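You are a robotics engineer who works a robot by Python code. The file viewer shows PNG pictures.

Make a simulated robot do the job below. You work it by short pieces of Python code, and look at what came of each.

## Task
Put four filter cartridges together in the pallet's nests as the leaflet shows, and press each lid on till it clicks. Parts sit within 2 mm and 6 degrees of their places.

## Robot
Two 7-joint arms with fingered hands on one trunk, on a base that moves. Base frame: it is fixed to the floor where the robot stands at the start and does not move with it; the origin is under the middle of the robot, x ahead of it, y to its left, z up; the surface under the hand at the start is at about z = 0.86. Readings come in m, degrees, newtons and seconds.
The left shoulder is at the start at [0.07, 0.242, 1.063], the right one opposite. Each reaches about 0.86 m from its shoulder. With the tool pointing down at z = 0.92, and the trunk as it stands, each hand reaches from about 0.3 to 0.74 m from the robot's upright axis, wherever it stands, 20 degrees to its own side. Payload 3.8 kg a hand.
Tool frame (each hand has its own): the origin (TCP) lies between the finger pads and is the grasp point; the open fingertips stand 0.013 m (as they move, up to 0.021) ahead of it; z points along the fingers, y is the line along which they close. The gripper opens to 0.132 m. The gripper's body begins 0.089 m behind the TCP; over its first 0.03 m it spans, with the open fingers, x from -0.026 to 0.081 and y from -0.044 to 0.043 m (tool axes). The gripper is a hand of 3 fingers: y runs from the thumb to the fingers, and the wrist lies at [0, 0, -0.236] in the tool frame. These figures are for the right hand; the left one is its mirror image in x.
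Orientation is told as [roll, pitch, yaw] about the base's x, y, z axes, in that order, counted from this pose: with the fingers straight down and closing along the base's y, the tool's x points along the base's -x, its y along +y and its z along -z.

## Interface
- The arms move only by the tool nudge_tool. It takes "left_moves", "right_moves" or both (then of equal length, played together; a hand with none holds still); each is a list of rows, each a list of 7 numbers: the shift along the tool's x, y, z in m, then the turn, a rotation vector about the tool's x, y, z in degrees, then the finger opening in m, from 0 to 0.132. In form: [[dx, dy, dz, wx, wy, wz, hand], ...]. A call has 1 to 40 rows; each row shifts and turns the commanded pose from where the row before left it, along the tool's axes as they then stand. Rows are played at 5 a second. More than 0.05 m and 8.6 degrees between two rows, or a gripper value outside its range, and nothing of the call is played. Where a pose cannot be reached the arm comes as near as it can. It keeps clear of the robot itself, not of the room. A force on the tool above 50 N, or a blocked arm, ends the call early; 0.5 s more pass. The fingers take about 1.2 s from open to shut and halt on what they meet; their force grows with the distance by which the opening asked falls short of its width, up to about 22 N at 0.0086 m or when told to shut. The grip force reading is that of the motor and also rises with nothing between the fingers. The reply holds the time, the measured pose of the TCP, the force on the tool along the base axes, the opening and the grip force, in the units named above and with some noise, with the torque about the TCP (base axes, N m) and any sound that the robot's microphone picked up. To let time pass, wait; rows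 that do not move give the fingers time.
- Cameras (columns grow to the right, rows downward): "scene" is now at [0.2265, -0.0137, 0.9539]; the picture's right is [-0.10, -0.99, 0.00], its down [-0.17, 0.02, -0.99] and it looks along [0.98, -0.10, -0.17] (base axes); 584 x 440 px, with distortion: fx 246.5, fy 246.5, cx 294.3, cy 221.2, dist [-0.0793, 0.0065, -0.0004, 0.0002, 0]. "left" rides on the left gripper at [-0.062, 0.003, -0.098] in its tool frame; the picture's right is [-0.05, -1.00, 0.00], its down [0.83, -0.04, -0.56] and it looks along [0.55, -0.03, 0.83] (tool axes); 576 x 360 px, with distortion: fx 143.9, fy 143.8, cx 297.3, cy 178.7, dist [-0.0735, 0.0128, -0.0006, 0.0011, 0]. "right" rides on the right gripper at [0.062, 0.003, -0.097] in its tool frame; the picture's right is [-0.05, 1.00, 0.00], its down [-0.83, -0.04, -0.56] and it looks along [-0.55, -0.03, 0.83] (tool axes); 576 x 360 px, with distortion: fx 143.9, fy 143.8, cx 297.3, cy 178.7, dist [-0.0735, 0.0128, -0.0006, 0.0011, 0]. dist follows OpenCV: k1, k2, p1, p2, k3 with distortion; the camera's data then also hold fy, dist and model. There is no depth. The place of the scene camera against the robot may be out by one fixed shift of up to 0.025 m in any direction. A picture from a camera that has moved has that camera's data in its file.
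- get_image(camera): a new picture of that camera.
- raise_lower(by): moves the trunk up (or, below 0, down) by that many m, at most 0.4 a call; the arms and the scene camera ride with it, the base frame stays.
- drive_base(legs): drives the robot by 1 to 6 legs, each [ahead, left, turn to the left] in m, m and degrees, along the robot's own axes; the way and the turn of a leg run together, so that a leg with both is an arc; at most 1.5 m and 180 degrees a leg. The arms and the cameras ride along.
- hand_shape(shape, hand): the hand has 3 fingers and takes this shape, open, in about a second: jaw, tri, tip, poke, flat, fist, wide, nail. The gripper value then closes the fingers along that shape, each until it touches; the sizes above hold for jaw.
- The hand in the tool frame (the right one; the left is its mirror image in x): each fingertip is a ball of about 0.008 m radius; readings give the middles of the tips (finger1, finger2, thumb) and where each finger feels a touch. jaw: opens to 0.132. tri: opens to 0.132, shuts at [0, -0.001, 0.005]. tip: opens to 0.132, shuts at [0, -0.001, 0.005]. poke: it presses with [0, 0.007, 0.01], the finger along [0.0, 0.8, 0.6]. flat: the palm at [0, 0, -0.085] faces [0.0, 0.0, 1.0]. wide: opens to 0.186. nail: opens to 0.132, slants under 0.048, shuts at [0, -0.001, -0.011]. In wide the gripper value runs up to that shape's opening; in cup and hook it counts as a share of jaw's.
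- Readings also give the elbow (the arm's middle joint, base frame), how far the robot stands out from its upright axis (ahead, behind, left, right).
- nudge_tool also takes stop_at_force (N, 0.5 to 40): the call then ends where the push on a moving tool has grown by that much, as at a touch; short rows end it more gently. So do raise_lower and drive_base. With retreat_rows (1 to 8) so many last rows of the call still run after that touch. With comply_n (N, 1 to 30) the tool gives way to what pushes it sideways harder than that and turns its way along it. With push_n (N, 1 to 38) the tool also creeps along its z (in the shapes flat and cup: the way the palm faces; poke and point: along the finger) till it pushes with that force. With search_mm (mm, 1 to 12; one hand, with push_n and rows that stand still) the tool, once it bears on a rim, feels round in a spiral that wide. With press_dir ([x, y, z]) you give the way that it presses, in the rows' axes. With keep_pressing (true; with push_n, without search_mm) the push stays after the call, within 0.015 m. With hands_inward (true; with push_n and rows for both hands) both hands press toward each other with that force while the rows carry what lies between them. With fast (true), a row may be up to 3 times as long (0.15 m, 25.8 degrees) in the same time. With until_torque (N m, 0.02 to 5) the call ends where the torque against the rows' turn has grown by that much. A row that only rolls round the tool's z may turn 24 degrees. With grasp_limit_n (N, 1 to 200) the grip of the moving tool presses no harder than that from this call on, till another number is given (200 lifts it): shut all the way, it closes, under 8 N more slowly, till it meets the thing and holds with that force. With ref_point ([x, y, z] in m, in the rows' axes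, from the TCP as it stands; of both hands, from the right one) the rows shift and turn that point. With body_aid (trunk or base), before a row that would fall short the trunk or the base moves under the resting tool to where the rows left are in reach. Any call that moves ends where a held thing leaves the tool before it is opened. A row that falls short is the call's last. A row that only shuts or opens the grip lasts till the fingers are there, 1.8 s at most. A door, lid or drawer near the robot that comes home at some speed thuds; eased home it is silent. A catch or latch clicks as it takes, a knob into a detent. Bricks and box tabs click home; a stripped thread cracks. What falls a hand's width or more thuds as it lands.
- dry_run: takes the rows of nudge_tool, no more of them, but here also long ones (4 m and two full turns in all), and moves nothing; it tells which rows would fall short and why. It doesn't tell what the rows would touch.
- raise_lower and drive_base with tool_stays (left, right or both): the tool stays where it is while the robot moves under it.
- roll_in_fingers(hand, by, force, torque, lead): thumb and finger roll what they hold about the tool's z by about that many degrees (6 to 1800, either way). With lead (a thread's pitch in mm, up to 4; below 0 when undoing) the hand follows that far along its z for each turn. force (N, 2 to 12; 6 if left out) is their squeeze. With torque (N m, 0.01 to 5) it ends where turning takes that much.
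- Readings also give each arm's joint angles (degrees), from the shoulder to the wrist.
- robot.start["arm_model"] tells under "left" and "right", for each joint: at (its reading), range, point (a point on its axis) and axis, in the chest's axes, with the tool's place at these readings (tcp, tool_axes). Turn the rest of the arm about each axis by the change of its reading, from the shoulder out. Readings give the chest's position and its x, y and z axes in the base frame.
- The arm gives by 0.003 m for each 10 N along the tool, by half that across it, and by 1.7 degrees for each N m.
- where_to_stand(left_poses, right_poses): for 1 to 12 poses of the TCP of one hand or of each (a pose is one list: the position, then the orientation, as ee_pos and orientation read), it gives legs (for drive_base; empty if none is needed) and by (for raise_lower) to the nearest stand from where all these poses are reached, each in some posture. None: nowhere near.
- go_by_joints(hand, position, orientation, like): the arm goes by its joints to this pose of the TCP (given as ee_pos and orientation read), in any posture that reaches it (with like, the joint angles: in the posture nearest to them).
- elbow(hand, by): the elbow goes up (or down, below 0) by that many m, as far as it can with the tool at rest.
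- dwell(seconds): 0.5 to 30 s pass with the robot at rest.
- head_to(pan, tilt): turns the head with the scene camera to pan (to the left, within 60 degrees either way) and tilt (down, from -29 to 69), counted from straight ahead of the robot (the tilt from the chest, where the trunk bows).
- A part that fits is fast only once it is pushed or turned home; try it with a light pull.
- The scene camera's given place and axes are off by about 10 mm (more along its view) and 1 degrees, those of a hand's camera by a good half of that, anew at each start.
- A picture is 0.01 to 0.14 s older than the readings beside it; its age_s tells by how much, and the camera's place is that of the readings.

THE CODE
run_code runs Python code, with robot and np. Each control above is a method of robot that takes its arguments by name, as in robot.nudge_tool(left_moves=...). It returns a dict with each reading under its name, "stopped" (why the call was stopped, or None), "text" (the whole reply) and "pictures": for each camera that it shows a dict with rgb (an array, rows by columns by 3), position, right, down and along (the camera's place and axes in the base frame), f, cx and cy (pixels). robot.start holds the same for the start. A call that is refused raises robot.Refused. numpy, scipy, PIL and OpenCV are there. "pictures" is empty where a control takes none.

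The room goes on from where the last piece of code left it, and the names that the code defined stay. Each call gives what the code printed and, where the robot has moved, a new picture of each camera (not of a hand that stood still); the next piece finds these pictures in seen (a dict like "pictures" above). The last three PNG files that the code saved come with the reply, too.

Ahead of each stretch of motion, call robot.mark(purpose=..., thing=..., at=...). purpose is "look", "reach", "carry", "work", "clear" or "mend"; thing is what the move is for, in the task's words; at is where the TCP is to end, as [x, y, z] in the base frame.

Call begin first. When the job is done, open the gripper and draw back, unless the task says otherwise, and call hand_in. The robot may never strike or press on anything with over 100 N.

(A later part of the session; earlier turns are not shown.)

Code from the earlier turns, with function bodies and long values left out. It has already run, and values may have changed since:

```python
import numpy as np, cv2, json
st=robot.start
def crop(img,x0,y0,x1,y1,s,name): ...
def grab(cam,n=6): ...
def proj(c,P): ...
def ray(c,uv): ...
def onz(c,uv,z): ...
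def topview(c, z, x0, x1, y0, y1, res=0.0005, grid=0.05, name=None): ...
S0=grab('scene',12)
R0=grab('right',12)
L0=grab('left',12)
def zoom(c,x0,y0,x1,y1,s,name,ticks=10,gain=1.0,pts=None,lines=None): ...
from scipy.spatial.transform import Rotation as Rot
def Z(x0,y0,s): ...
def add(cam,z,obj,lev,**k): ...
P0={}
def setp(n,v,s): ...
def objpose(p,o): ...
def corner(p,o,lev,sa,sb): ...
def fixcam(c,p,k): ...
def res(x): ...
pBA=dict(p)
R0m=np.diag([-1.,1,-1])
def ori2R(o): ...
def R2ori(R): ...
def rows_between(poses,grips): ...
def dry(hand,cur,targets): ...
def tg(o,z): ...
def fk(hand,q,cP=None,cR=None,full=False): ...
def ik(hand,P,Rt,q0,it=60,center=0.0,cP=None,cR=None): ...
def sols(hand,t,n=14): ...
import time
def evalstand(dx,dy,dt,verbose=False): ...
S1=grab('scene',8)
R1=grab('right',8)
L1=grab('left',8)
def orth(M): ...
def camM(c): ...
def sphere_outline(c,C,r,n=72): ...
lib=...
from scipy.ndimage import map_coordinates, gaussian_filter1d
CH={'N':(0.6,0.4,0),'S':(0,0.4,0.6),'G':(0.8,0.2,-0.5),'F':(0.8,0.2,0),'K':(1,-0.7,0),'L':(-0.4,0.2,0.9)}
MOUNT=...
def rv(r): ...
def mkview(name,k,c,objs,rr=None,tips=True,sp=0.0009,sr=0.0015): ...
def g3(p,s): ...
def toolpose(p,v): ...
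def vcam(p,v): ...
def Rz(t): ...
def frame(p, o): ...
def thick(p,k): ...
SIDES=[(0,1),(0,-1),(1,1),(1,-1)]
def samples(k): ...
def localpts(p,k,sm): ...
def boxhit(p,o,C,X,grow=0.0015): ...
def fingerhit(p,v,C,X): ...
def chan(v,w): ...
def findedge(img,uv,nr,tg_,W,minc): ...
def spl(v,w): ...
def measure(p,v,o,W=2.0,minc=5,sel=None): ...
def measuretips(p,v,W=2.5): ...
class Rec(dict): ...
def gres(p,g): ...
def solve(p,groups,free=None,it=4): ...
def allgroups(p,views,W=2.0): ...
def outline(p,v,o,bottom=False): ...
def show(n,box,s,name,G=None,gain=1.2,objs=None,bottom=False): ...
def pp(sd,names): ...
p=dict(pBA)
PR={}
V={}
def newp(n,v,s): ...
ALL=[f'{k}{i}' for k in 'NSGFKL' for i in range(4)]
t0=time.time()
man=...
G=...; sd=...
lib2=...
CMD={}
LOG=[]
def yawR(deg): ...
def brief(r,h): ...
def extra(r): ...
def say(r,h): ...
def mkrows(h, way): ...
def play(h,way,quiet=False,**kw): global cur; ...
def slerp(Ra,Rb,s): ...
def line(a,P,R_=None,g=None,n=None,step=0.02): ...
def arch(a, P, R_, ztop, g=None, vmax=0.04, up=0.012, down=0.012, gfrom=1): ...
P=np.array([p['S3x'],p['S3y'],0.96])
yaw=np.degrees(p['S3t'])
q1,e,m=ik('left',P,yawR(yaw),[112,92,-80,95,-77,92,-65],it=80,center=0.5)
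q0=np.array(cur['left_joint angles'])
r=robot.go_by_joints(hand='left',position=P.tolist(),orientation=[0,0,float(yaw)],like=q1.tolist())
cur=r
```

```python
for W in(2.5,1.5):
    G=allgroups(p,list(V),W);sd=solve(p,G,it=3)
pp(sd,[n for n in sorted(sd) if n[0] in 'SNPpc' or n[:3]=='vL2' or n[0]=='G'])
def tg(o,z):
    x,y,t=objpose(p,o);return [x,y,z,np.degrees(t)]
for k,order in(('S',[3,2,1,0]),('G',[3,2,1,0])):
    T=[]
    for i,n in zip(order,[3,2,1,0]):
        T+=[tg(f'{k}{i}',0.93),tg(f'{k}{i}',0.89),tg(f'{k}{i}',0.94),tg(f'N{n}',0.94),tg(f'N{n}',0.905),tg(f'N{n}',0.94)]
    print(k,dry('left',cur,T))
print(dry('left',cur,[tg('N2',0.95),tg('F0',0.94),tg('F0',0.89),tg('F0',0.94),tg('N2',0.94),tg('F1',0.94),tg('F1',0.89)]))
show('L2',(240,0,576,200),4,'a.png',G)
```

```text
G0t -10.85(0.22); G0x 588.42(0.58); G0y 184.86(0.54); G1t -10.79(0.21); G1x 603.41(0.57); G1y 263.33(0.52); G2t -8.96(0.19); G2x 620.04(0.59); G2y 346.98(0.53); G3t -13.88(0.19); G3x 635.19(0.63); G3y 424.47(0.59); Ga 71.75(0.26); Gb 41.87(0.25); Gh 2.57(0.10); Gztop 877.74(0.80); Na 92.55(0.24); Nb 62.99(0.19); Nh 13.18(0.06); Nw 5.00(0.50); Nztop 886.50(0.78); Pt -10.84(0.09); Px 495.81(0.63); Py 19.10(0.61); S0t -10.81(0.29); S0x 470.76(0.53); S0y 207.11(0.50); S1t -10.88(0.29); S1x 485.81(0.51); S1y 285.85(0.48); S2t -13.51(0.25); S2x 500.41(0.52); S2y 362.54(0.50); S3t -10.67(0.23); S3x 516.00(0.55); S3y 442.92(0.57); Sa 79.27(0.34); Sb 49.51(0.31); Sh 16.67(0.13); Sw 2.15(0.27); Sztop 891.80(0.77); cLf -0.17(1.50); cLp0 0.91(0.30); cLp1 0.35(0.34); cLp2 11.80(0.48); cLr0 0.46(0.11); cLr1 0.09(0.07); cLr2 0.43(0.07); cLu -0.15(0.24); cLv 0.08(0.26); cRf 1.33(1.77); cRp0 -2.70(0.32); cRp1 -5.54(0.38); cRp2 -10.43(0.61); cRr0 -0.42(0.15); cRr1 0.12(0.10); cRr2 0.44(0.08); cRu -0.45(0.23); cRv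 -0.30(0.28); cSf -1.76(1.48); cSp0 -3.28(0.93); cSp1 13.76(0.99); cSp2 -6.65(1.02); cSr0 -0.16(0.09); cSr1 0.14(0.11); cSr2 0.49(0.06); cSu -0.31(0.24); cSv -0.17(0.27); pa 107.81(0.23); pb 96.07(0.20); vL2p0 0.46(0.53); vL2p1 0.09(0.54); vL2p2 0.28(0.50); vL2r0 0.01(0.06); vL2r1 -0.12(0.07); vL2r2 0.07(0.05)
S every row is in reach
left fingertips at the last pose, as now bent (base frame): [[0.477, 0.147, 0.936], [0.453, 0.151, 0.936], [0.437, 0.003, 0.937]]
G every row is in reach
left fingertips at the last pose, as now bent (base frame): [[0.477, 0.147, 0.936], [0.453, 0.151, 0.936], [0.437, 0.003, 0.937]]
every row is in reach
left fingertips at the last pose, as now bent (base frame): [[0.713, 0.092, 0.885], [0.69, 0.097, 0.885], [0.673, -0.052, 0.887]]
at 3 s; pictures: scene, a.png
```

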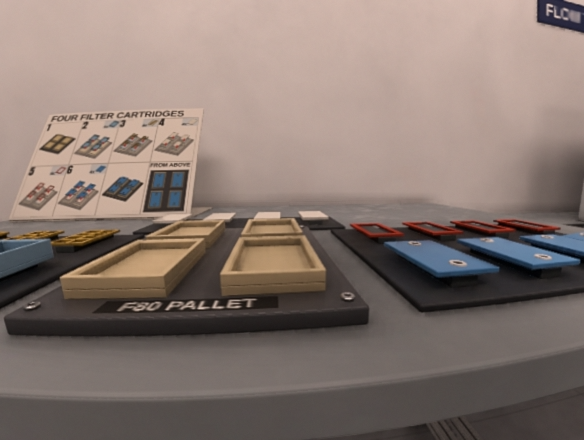

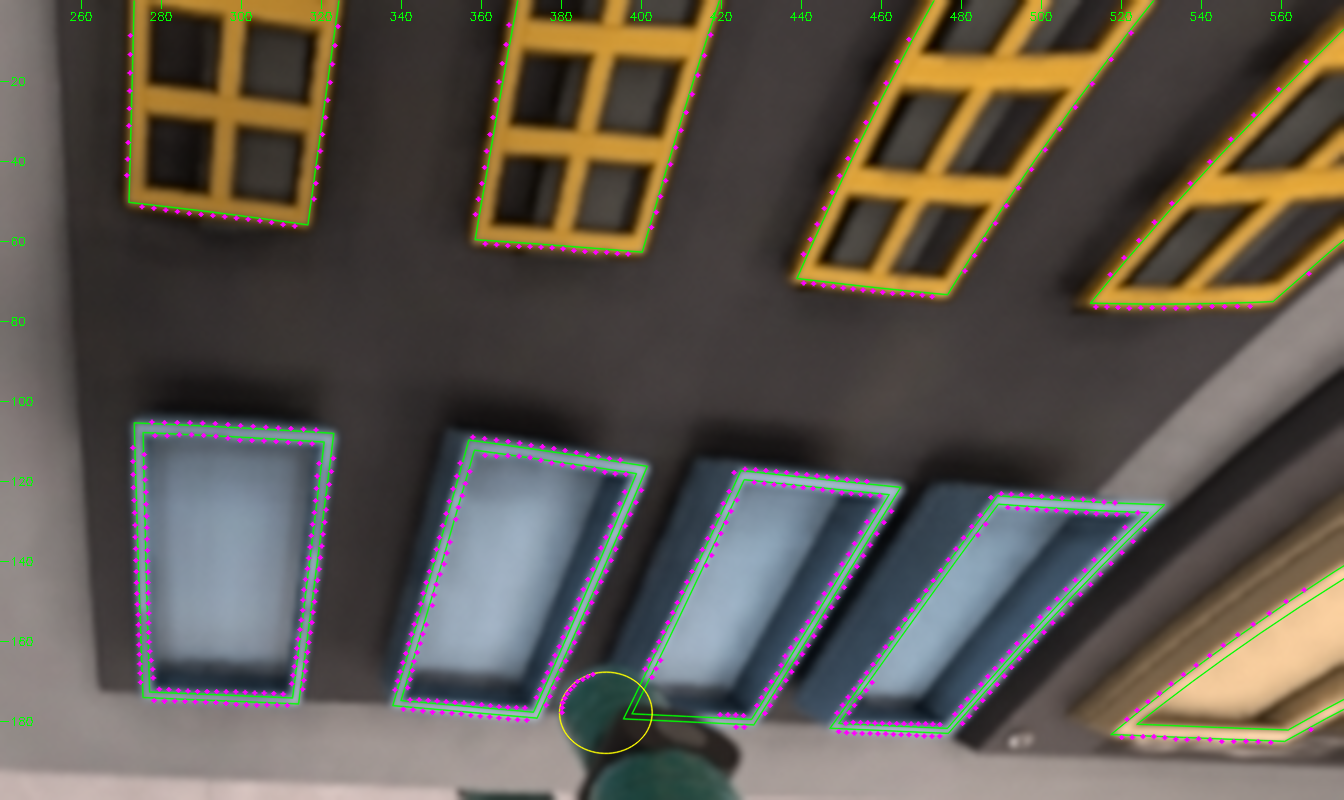

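```python
P=np.array([p['S3x'],p['S3y'],0.917]);yaw=np.degrees(p['S3t'])
r=play('left',line(CMD['left'],P,yawR(yaw),0.064,n=4))
mkview('L3','L',grab('left',6),ALL,r)
for W in(2.5,1.5):
    G=allgroups(p,list(V),W);sd=solve(p,G,it=3)
pp(sd,[n for n in sorted(sd) if n[0] in 'S' or n[:2]=='cL' or n[:3]=='vL3' or n[0]=='G'])
def intool(n,o):
    P,Rt=toolpose(p,V[n]);O,R_=frame(p,o);M=Rt.T@R_
    return ((O-P)@Rt*1e3).round(2),Rot.from_matrix(M@(R0m if M[0,0]<0 else np.diag([1.,-1,-1]))).as_rotvec(degrees=True).round(2)
print(intool('L3','S3'))
show('L3',(200,70,400,240),6,'a.png',G)
```

```text
{'t': 4.6, 'stop': None, 'pos': [0.5163, 0.4424, 0.9171], 'ori': [0.1, -0.1, -10.5], 'F': [-0.1, 0.7, 0.2], 'w': 0.0801, 'ff': 0.0, 'tips': [[-0.0114, 0.0448, 0.0059], [0.0121, 0.0438, 0.0068], [0.0004, -0.0499, 0.0055]], 'q': [60.2, 118.1, -36.8, 111.7, -68.1, 79.1, -69.6]} err mm [ 0.3 -0.5  0.1] ["left joints allow a turn about the tool's z of: [100.0, -260.0]"]
G0t -10.88(0.22); G0x 588.27(0.53); G0y 184.73(0.50); G1t -10.88(0.18); G1x 603.31(0.51); G1y 263.22(0.47); G2t -8.97(0.17); G2x 619.99(0.52); G2y 346.82(0.47); G3t -13.88(0.17); G3x 635.20(0.54); G3y 424.31(0.51); Ga 71.71(0.22); Gb 41.85(0.18); Gh 2.55(0.10); Gztop 877.75(0.72); S0t -10.83(0.25); S0x 470.60(0.48); S0y 207.06(0.46); S1t -10.90(0.22); S1x 485.77(0.46); S1y 285.80(0.43); S2t -13.76(0.20); S2x 500.32(0.46); S2y 362.48(0.43); S3t -10.80(0.15); S3x 516.05(0.47); S3y 442.82(0.48); Sa 78.66(0.23); Sb 48.94(0.19); Sh 16.72(0.13); Sw 1.58(0.14); Sztop 891.87(0.70); cLf -0.31(1.44); cLp0 0.88(0.28); cLp1 0.40(0.33); cLp2 11.83(0.45); cLr0 0.50(0.10); cLr1 0.08(0.07); cLr2 0.44(0.07); cLu -0.18(0.23); cLv 0.09(0.26); vL3p0 0.45(0.47); vL3p1 0.07(0.47); vL3p2 -0.06(0.46); vL3r0 0.02(0.06); vL3r1 -0.09(0.06); vL3r2 0.08(0.05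)
(array([ 1.15, -0.45, 25.39]), array([0.22, 0.21, 0.35]))
at 5 s; pictures: scene, left, a.png
```

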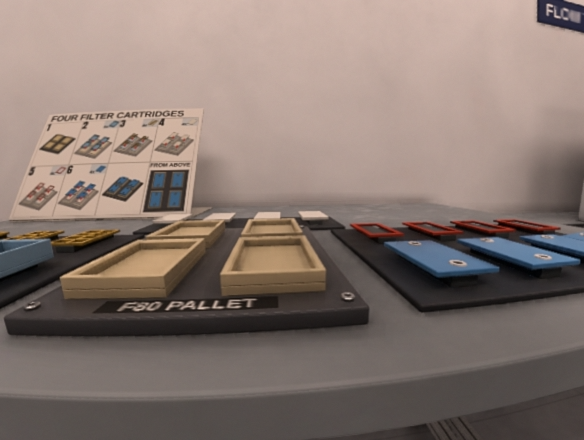

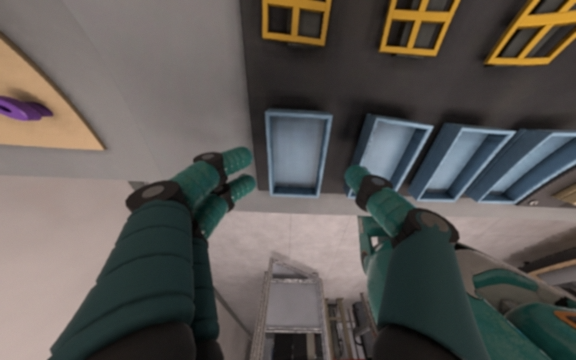

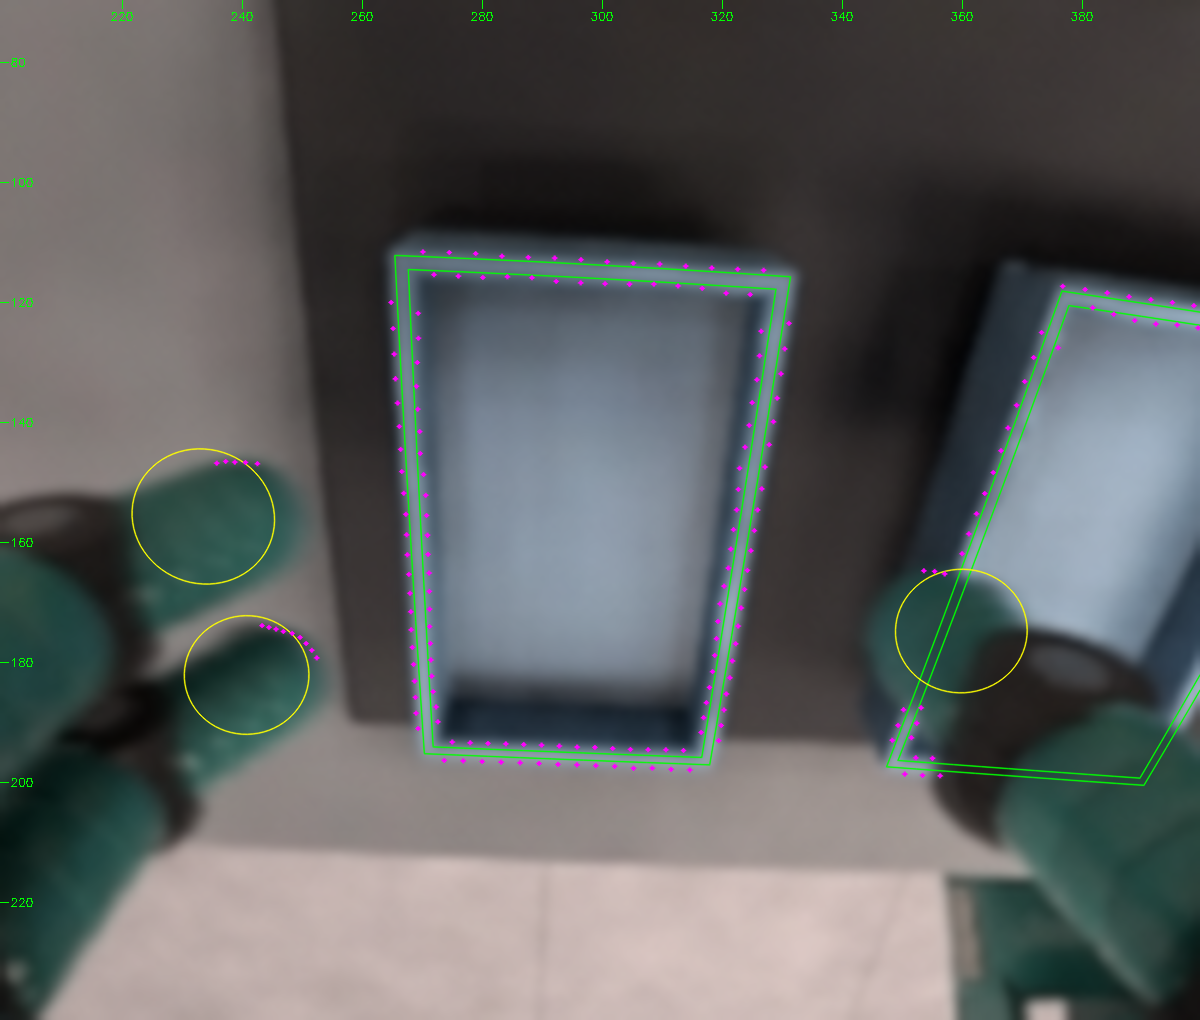

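```python
r=robot.dwell(seconds=0.5);cur=r;say(r,'left')
mkview('L3','L',grab('left',6),ALL,r)
G=allgroups(p,['L3'],2)
show('L3',(130,70,470,260),4,'a.png',G)
```

```text
{'t': 5.5, 'stop': None, 'pos': [0.5162, 0.4424, 0.9174], 'ori': [0.1, -0.1, -10.5], 'F': [0.0, 0.2, 1.1], 'w': 0.0632, 'ff': 0.1, 'tips': [[-0.0121, 0.0383, 0.0052], [0.0122, 0.0395, 0.0054], [0.0003, -0.0415, 0.0037]], 'q': [60.2, 118.2, -36.8, 111.7, -68.0, 79.2, -69.6]} err mm [ 0.2 -0.5  0.4] ['left_mean force: [0.06, 0.15, 0.03]', 'right_mean force: [-0.06, 0.07, 0.09]']
at 5 s; pictures: scene, left, a.png
```

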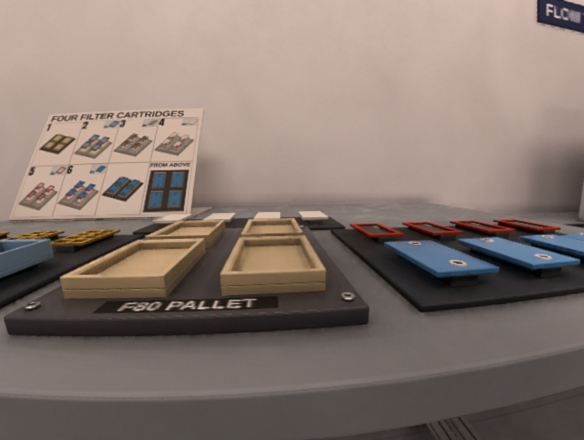

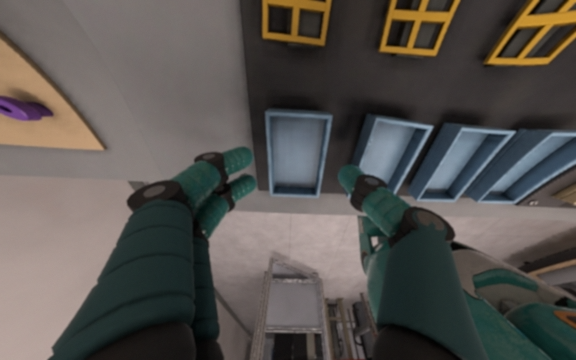

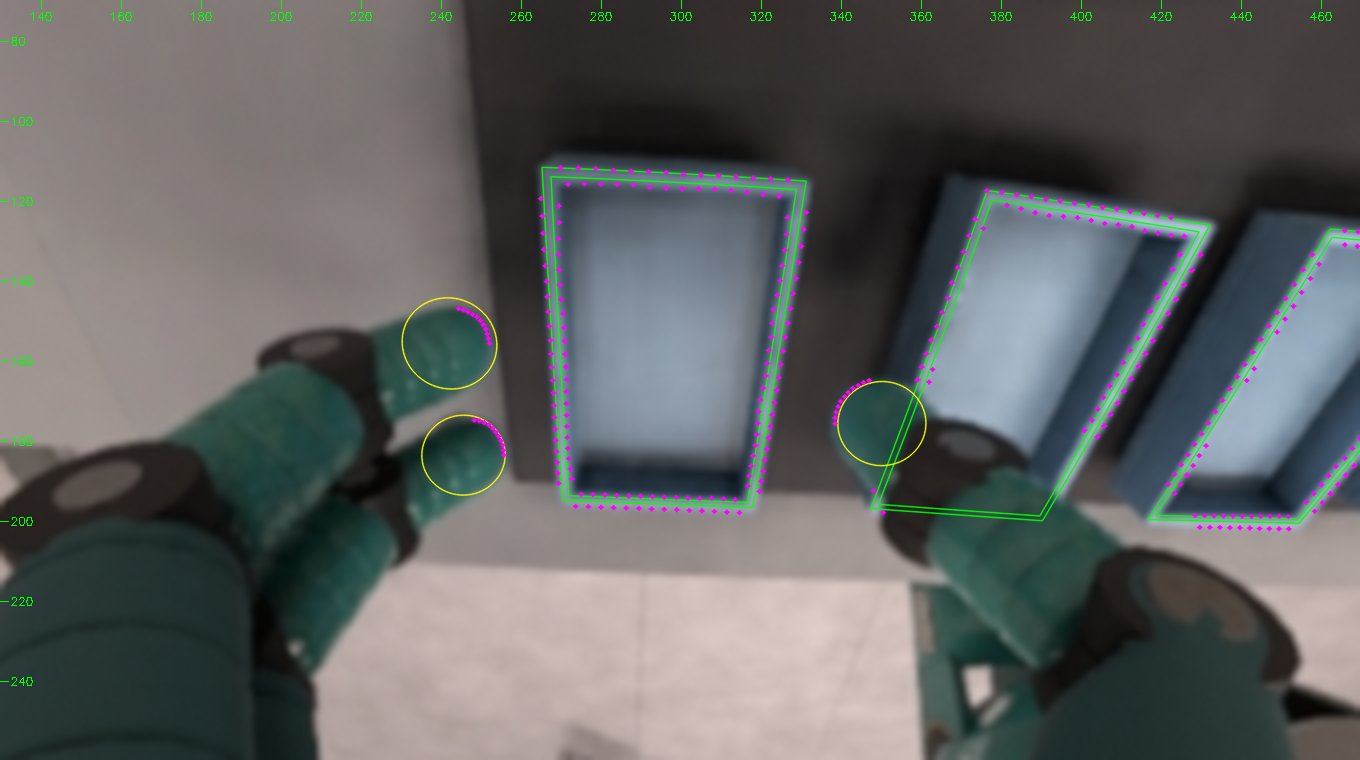

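```python
zoom(V['L3']['c'],120,130,270,260,8,'a.png',gain=2.0)
zoom(V['L3']['c'],325,145,475,275,8,'b.png',gain=2.0)
Rn=grab('right',8)
zoom(Rn,420,130,576,300,6,'c.png',gain=1.6)
```

```text
at 5 s; pictures: a.png, b.png, c.png
```

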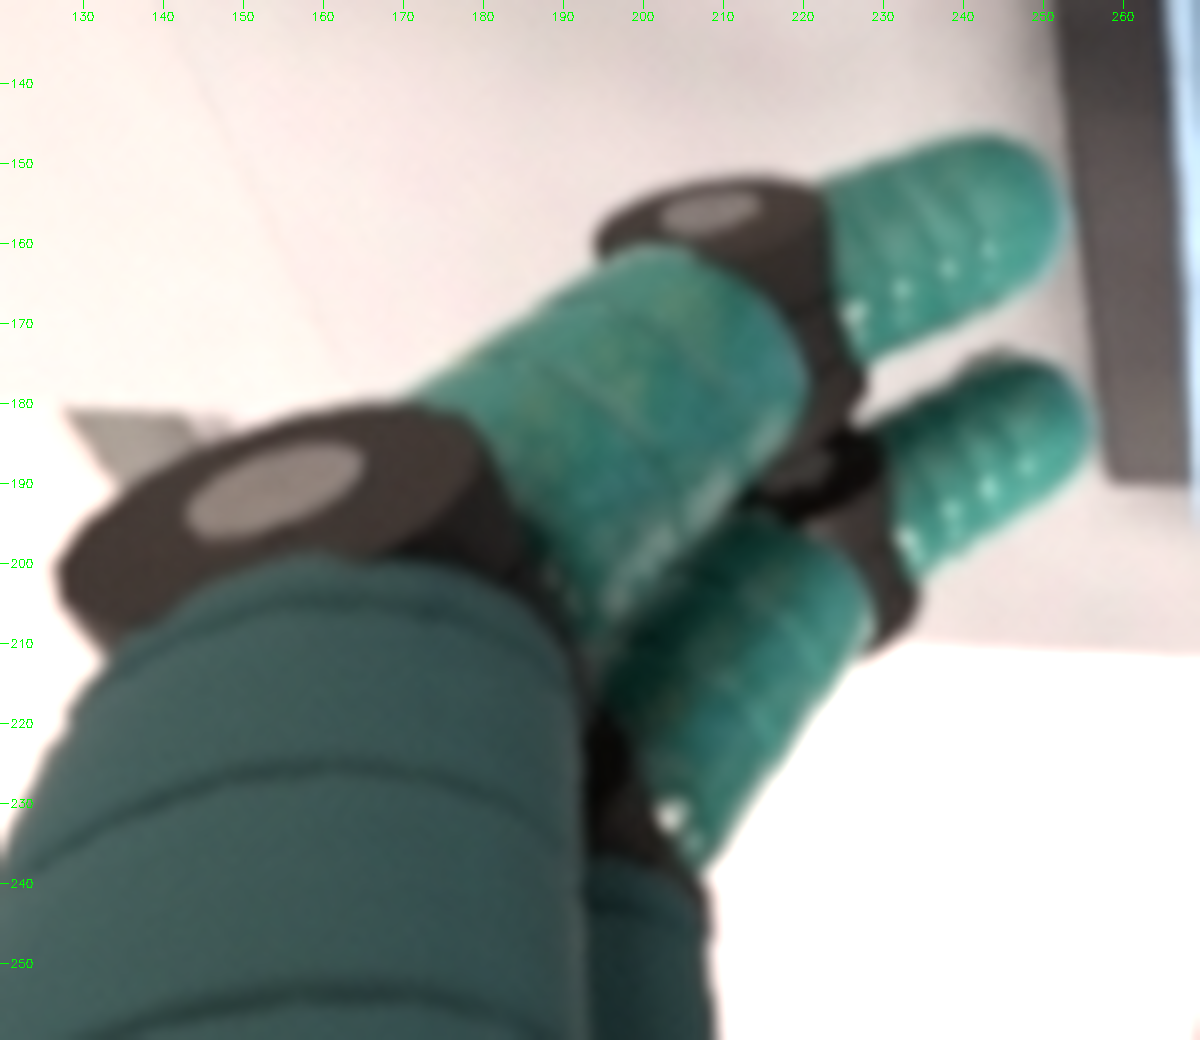

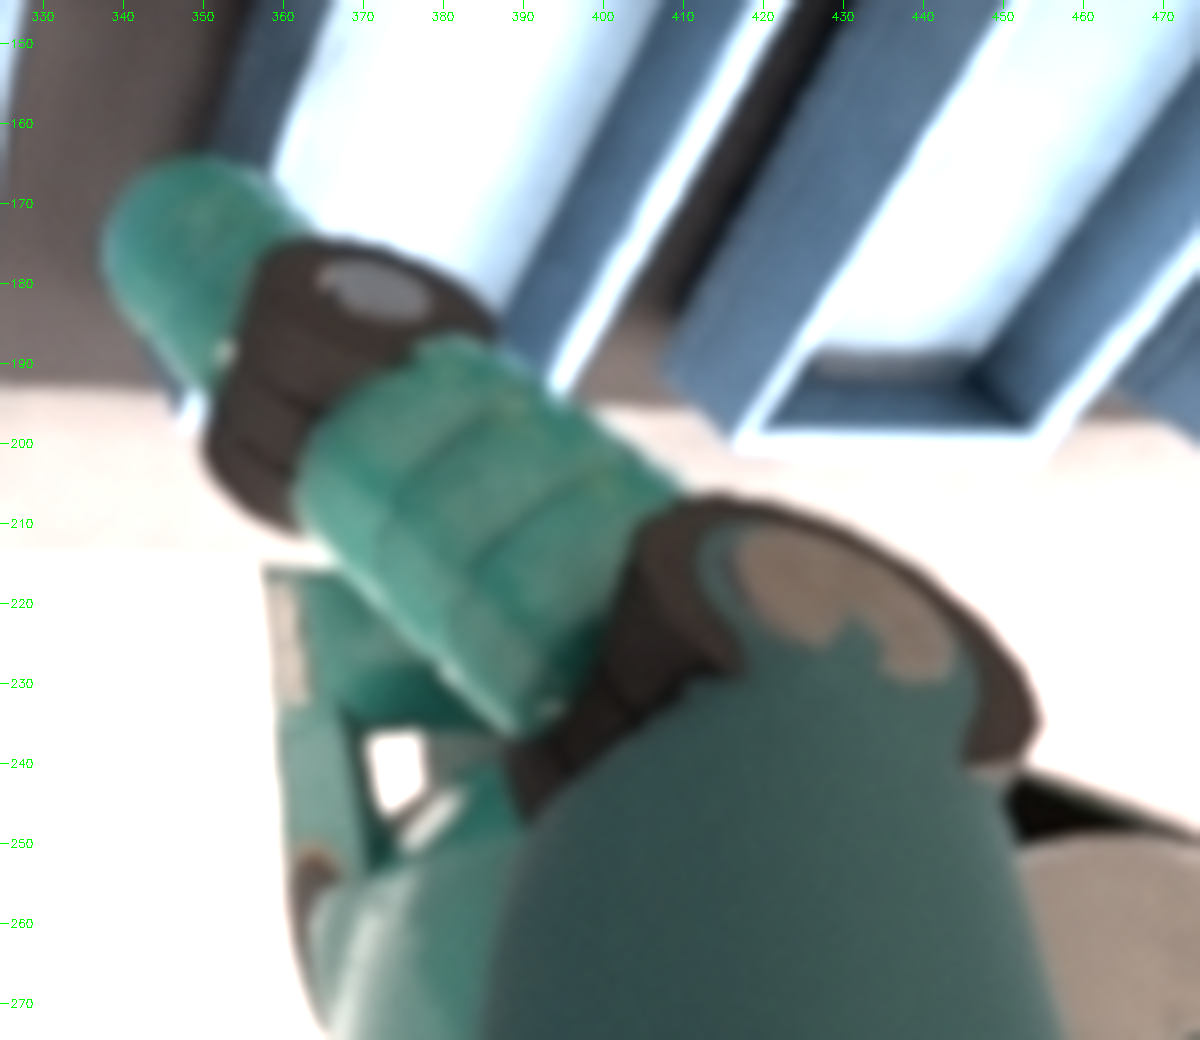

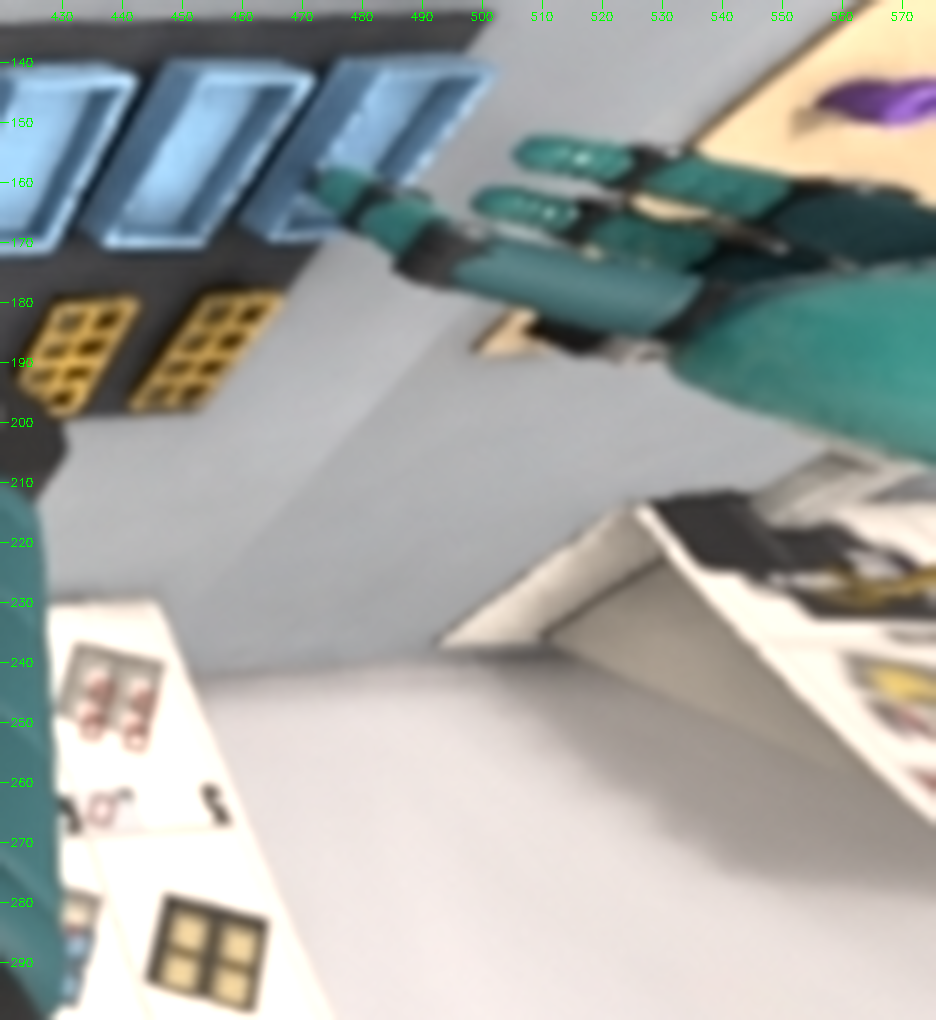

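```python
def toolray(n,uv):
    v=V[n];c=vcam(p,v);P,Rt=toolpose(p,v);return (c['position']-P)@Rt,ray(c,[uv])[0]@Rt
za=Z(120,130,8);zb=Z(325,145,8)
for nm,uv,xs in(('f1 distal hub',za(712,212),(-0.020,-0.022)),('f1 mid hub',za(275,490),(-0.022,-0.024)),('f2 distal hub',za(790,470),(0.004,0.002)),('th distal hub',zb(375,292),(-0.009,-0.011)),('th mid hub',zb(850,610),(-0.011,-0.013)),('f1 tip',za(975,215),(-0.012,)),('f2 tip',za(1020,430),(0.012,)),('th tip',zb(195,245),(0,))):
    C,d=toolray('L3',uv)
    print(nm,[((C+d*(x-C[0])/d[0])*1e3).round(1) for x in xs])
print(C)
```

```text
f1 distal hub [array([-20. ,  50.5, -14.1]), array([-22. ,  47.7, -18.3])]
f1 mid hub [array([-22. ,  53. , -49.2]), array([-24. ,  49.9, -51.6])]
f2 distal hub [array([  4. ,  51.4, -13. ]), array([  2. ,  49.7, -15.5])]
th distal hub [array([ -9. , -46.1, -17.4]), array([-11. , -44. , -20.5])]
th mid hub [array([-11. , -57.9, -50.2]), array([-13. , -55.2, -51.9])]
f1 tip [array([-12. ,  38.4,   3.8])]
f2 tip [array([12. , 38.2,  5.1])]
th tip [array([  0. , -40.7,   3.5])]
[-0.05515504  0.00176082 -0.08838466]
at 5 s; pictures: none, as the robot has not moved
```

```python
lib3=r'''
def nomtips(ft):
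    ft=np.array(ft,float).copy()
    ft[:,0]=0.3*ft[:,0]+0.7*np.array([0.012*np.sign(ft[0,0]),0.012*np.sign(ft[1,0]),0]);ft[:,2]=0.3*ft[:,2]+0.7*np.array([0.005,0.005,0.004]);ft[:2,1]=ft[:2,1].mean()
    return ft
_gres=gres
def gres(p,g):
    r=_gres(p,g)
    return r*0.4 if g.get('o')=='tips' else r
HK={'left':'L','right':'R'}
def view(h,name,objs,r=None,tips=False,n=6):
    r=cur if r is None else r
    v=mkview(name,HK[h],grab(h,n),objs,r,tips=tips,sp=0.0006)
    v['ft']=nomtips(v['ft'])
    if tips: v['tips']=v['ft']
    v['cmd']=CMD[h]
    # the commanded pose is a noise-free guess of the pose: blend it in
    v['P']=0.5*v['P']+0.5*CMD[h][0];v['Rt']=orth(v['Rt']*3+CMD[h][1])
    return v
def relpose(n,o):
    P,Rt=toolpose(p,V[n]);O,R_=frame(p,o);return O-P,R_
def yawof(R_): return np.degrees(np.arctan2(R_[1,0],R_[0,0]))
def wrap(a,m=180): return (a+m/2)%m-m/2
def grasp_target(h,n,o,depth,yoff=-0.0005):
    # commanded pose that puts the ball middles `depth` under the top face of o, from what view n shows
    v=V[n];P,Rt=toolpose(p,v);O,R_=frame(p,o);Pc,Rc,_=v['cmd']
    dyaw=wrap(yawof(R_)-yawof(Rt));Rn=Rz(np.radians(dyaw))@Rt
    Pn=O-[0,0,depth]-Rn@np.array([0,yoff,0.0046])
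    return Pc+(Pn-P),Rz(np.radians(dyaw))@Rc
'''
exec(lib3)
for n in V:
    if V[n]['tips'] is not None: V[n]['tips']=V[n]['ft']=nomtips(V[n]['ft'])
V['L3']['cmd']=CMD['left']
for W in(2.5,1.5):
    G=allgroups(p,list(V),W);sd=solve(p,G,it=3)
pp(sd,[n for n in sorted(sd) if n[0] in 'S' or n[:2] in('cL','cR') or n[:3]=='vL3' or 'ztop' in n])
print(intool('L3','S3'))
Pg,Rg=grasp_target('left','L3','S3',0.003);print(Pg,R2ori(Rg))
robot.mark(purpose='reach',thing='first cartridge shell',at=Pg.tolist())
r=play('left',line(CMD['left'],Pg,Rg,0.064,n=3))
r=play('left',[(Pg,Rg,0.0)],grasp_limit_n=8)
```

```text
Fztop 879.34(0.80); Gztop 877.04(0.79); Kztop 876.80(0.81); Lztop 879.81(0.80); Nztop 885.83(0.78); S0t -10.69(0.26); S0x 471.04(0.56); S0y 206.85(0.49); S1t -10.75(0.23); S1x 486.01(0.53); S1y 285.63(0.46); S2t -13.62(0.22); S2x 500.40(0.54); S2y 362.37(0.46); S3t -10.64(0.17); S3x 515.92(0.58); S3y 442.81(0.52); Sa 78.76(0.24); Sb 48.98(0.19); Sh 16.71(0.13); Sw 1.60(0.14); Sztop 891.17(0.77); cLf 0.12(1.45); cLp0 1.04(0.33); cLp1 -0.19(0.41); cLp2 12.00(0.65); cLr0 0.48(0.10); cLr1 0.13(0.08); cLr2 0.26(0.10); cLu -0.17(0.23); cLv 0.02(0.26); cRf 1.66(1.80); cRp0 -2.83(0.42); cRp1 -5.71(0.53); cRp2 -9.63(0.88); cRr0 -0.42(0.15); cRr1 0.15(0.10); cRr2 0.41(0.11); cRu -0.40(0.23); cRv -0.33(0.28); vL3p0 0.16(0.49); vL3p1 0.31(0.48); vL3p2 -0.14(0.47); vL3r0 -0.01(0.06); vL3r1 -0.09(0.06); vL3r2 0.04(0.05)
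(array([ 0.91, -0.67, 26.2 ]), array([0.19, 0.21, 0.14]))
[0.51516875 0.44297834 0.89239811] [  0.          0.        -10.8138102]
{'t': 6.5, 'stop': None, 'pos': [0.516, 0.4436, 0.893], 'ori': [0.1, -0.1, -10.6], 'F': [-0.3, -0.4, 0.0], 'w': 0.0633, 'ff': 0.1, 'tips': [[-0.0121, 0.0383, 0.0052], [0.0122, 0.0395, 0.0054], [0.0003, -0.0415, 0.0037]], 'q': [58.4, 117.4, -38.7, 112.9, -70.0, 75.4, -69.0]} err mm [0.8 0.6 0.6] ["left joints allow a turn about the tool's z of: [100.0, -260.0]"]
{'t': 7.8, 'stop': None, 'pos': [0.5158, 0.4438, 0.8929], 'ori': [0.1, -0.1, -10.5], 'F': [0.4, -0.1, 0.0], 'w': 0.0457, 'ff': 7.8, 'tips': [[-0.0121, 0.0318, 0.0051], [0.0123, 0.0306, 0.0052], [-0.0007, -0.0328, 0.0035]], 'q': [58.4, 117.4, -38.7, 112.9, -70.0, 75.3, -69.0]} err mm [0.6 0.8 0.5] ['left_mean force: [0.08, 0.1, 0.22]', 'left_touch: [[-0.011, 0.0259, 0.0047], [0.012, 0.0246, 0.0052], [-0.0004, -0.0247, 0.0034]]', 'right_mean force: [-0.07, -0.18, 0.24]', "left joints allow a turn about the tool's z of: [100.0, -260.0]"]
at 8 s; pictures: scene, left
```

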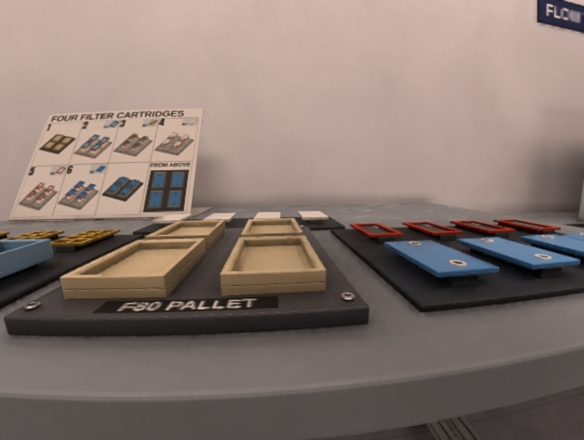

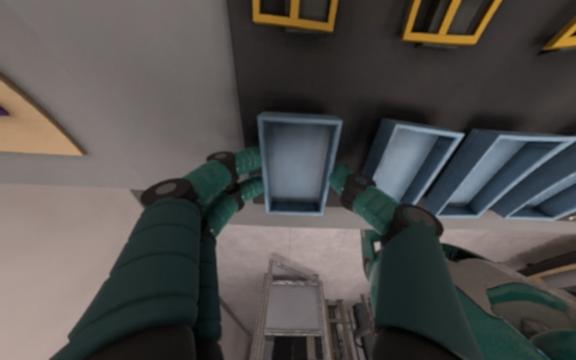

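```python
lib4=r'''
HELD={}
def newheld(name,O,R_,sz=0.0006,st_=0.012):
    yw=np.radians(yawof(R_));tl=Rot.from_matrix(Rz(yw).T@R_).as_rotvec()
    for s,v_,sg in(('x',O[0],0.004),('y',O[1],0.004),('t',yw,0.05),('z',O[2],sz),('u',tl[0],st_),('w',tl[1],st_)): newp(name+s,float(v_),sg)
def fitview(n,freeobjs,Ws=(3,2,1.5),freeview=True,extra_=()):
    fr=lambda s:(freeview and s.startswith('v'+n) and len(s)==len(n)+3) or any(s[:-1]==o for o in freeobjs)
    for W in Ws:
        G=allgroups(p,[n],W)+list(extra_);sd=solve(p,G,free=fr,it=3)
    return G,sd
def nowheld(h,n,o):
    P,Rt=toolpose(p,V[n]);O,R_=frame(p,o);HELD[h]=(Rt.T@(O-P),Rt.T@R_)
def place_target(h,O,yaw):
    o,M=HELD[h];Rt=Rz(np.radians(yaw))@M.T
    Rt=yawR(R2ori(Rt)[2]);return np.array(O)-Rt@o,Rt
'''
exec(lib4)
PRESENT=[o for o in ALL if o!='S3']
newheld('S3a',*frame(p,'S3'))
view('left','L4',PRESENT+['S3a'])
G,sd=fitview('L4',['S3a']);print(intool('L4','S3a'));pp(sd,sorted(sd))
show('L4',(200,70,400,240),6,'a.png',G)
nowheld('left','L4','S3a')
O,R_=frame(p,'N3')
Pt,Rt=place_target('left',O+[0,0,p['Sh']+0.005],yawof(R_));print(Pt,R2ori(Rt))
way=arch(CMD['left'],Pt,Rt,0.935,up=0.018);print(len(way))
print(robot.dry_run(left_moves=mkrows('left',way))['text'])
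robot.mark(purpose='carry',thing='first shell to the far right nest',at=(Pt-[0,0,0.01]).tolist())
r=play('left',way)
```

```text
(array([-0.06, -1.1 ,  1.08]), array([ 0.15,  0.31, -0.08]))
S3at -10.39(0.13); S3au 0.05(0.54); S3aw 0.11(0.25); S3ax 515.76(0.09); S3ay 442.57(0.11); S3az 891.04(0.19); vL4p0 0.36(0.07); vL4p1 0.27(0.08); vL4p2 -0.29(0.14); vL4r0 0.10(0.05); vL4r1 -0.09(0.05); vL4r2 0.12(0.03)
[ 0.54063044 -0.03717236  0.90863021] [  0.           0.         -10.84337809]
17
every row is in reach
left fingertips at the last pose, as now bent (base frame): [[0.559, -0.009, 0.904], [0.535, -0.004, 0.904], [0.535, -0.068, 0.905]]
{'t': 11.6, 'stop': None, 'pos': [0.5409, -0.0371, 0.9107], 'ori': [0.0, 0.0, -10.9], 'F': [-0.3, -0.4, -0.1], 'w': 0.0455, 'ff': 8.1, 'tips': [[-0.0121, 0.0318, 0.0051], [0.0123, 0.0306, 0.0052], [-0.0007, -0.0328, 0.0035]], 'q': [115.7, 35.9, -65.8, 85.7, -88.1, 99.2, -15.4]} err mm [0.3 0.1 2.1] ['left_touch: [[-0.0111, 0.0248, 0.0049], [0.0119, 0.0248, 0.0048], [0.0001, -0.0248, 0.0038]]', "left joints allow a turn about the tool's z of: [150.0, -190.0]"]
at 12 s; pictures: scene, left, a.png
```

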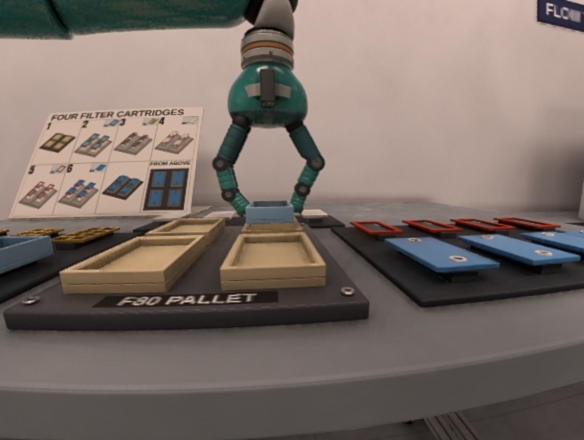

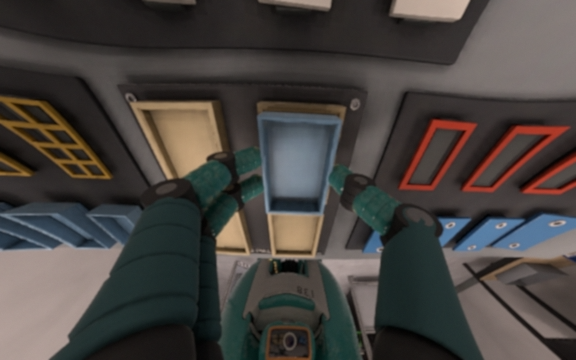

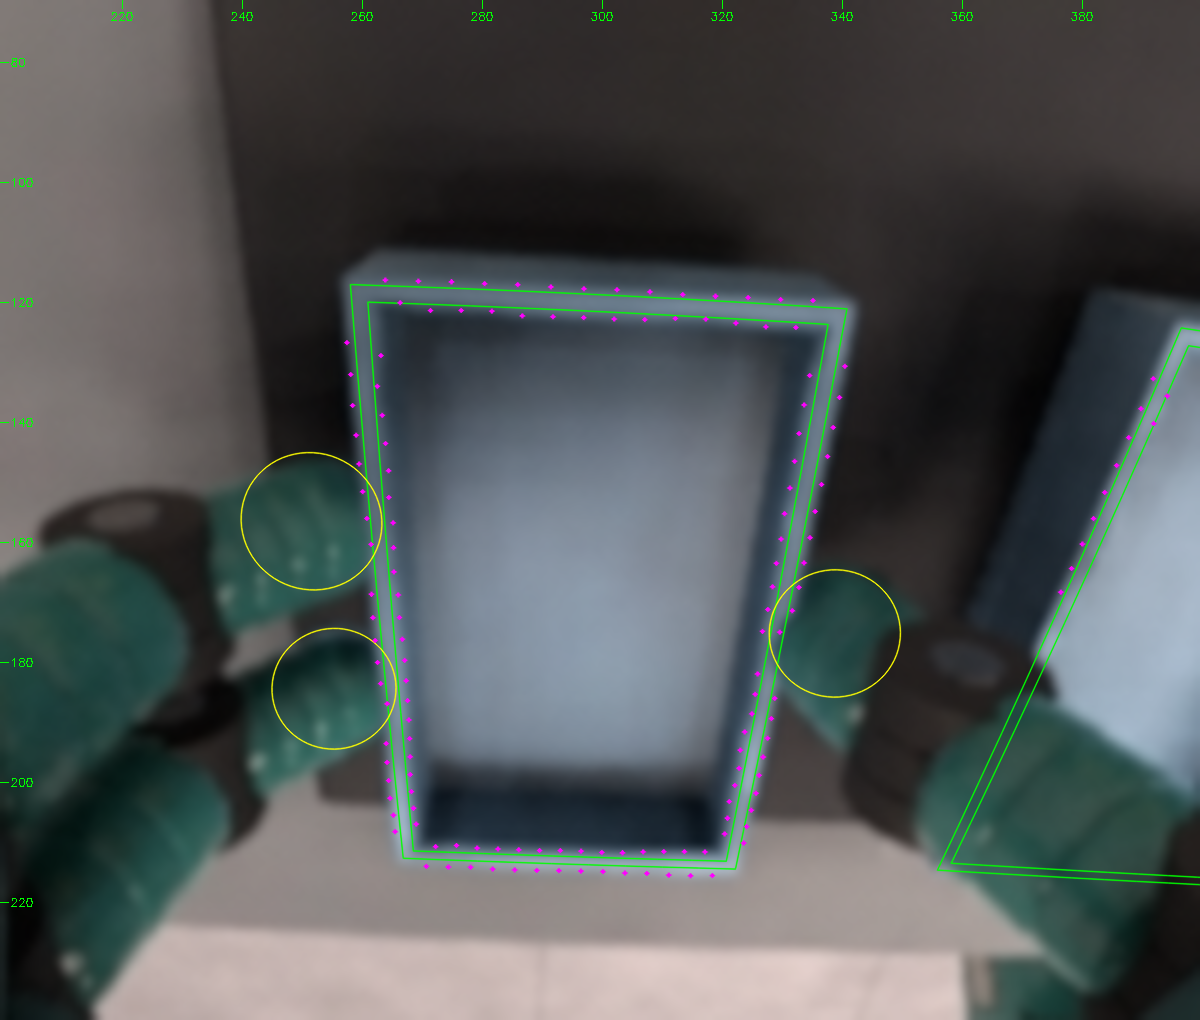

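```python
def heldworld(h,P,Rt): o,M=HELD[h];return P+Rt@o,Rt@M
v=view('left','L5',PRESENT+['S3b'])
newheld('S3b',*heldworld('left',v['P'],v['Rt']),sz=0.0015)
mkview('S5','S',grab('scene',6),PRESENT+['S3b'])
print(V['S5']['c']['position'],V['S1']['c']['position'],cur['chest position'],v['c']['position'],v['P'])
G,sd=fitview('L5',['S3b']);print(intool('L5','S3b'),intool('L5','N3'))
for W in(2.5,1.5):
    G=allgroups(p,list(V),W);sd=solve(p,G,it=3)
pp(sd,[n for n in sorted(sd) if n[0] in 'NPp' or n[:2] in('cL','cS') or n[:3] in('vL5','vS5','S3b') or 'ztop' in n])
def offset(a,b):
    Oa,Ra=frame(p,a);Ob,Rb=frame(p,b);M=Rb.T@Ra
    if M[0,0]<0: M=M@np.diag([-1.,-1,1])
    return ((Oa-Ob)@Rb*1e3).round(2),Rot.from_matrix(M).as_rotvec(degrees=True).round(2)
print(intool('L5','S3b'),offset('S3b','N3'))
show('L5',(100,70,400,260),4.5,'a.png',G);show('S5',(160,150,350,300),6,'b.png',G,bottom=True)
```

```text
[0.2594 0.0123 0.9506] [0.26   0.0123 0.9538] [0.0806, 0.0579, 1.0708] [ 0.6053 -0.0448  1.006 ] [ 0.54153348 -0.0367699   0.9089799 ]
(array([ 0.02, -0.84,  1.16]), array([0.52, 0.88, 0.12])) (array([ 1.34, -2.61, 23.55]), array([ 0.17, -0.03, -0.21]))
Fztop 879.24(0.47); Gztop 877.00(0.45); Kztop 876.72(0.46); Lztop 879.80(0.46); Na 92.69(0.19); Nb 62.92(0.14); Nh 13.20(0.05); Nw 5.00(0.50); Nztop 885.87(0.45); Pt -10.81(0.07); Px 495.99(0.51); Py 18.55(0.42); S3bt -11.28(0.12); S3bu 0.07(0.41); S3bw 0.41(0.20); S3bx 541.77(0.56); S3by -37.50(0.47); S3bz 908.43(0.46); Sztop 891.18(0.44); cLf -2.15(0.99); cLp0 1.10(0.27); cLp1 -0.20(0.36); cLp2 12.15(0.50); cLr0 0.59(0.07); cLr1 0.08(0.05); cLr2 0.28(0.07); cLu -0.21(0.16); cLv -0.23(0.23); cSf -1.51(1.32); cSp0 -2.63(0.73); cSp1 14.29(0.69); cSp2 -6.47(0.86); cSr0 -0.15(0.08); cSr1 0.13(0.09); cSr2 0.48(0.05); cSu -0.34(0.22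); cSv -0.34(0.25); pa 107.90(0.18); pb 96.06(0.14); vL5p0 0.32(0.48); vL5p1 0.17(0.45); vL5p2 0.48(0.32); vL5r0 0.06(0.05); vL5r1 -0.01(0.06); vL5r2 -0.07(0.05); vS5p0 -0.05(0.53); vS5p1 -0.19(0.53); vS5p2 0.03(0.52); vS5r0 0.00(0.05); vS5r1 0.03(0.05); vS5r2 0.01(0.05)
(array([-0.09, -0.9 ,  1.03]), array([0.05, 0.42, 0.29])) (array([ 1.53,  1.57, 22.56]), array([ 0.07,  0.41, -0.47]))
at 12 s; pictures: a.png, b.png
```

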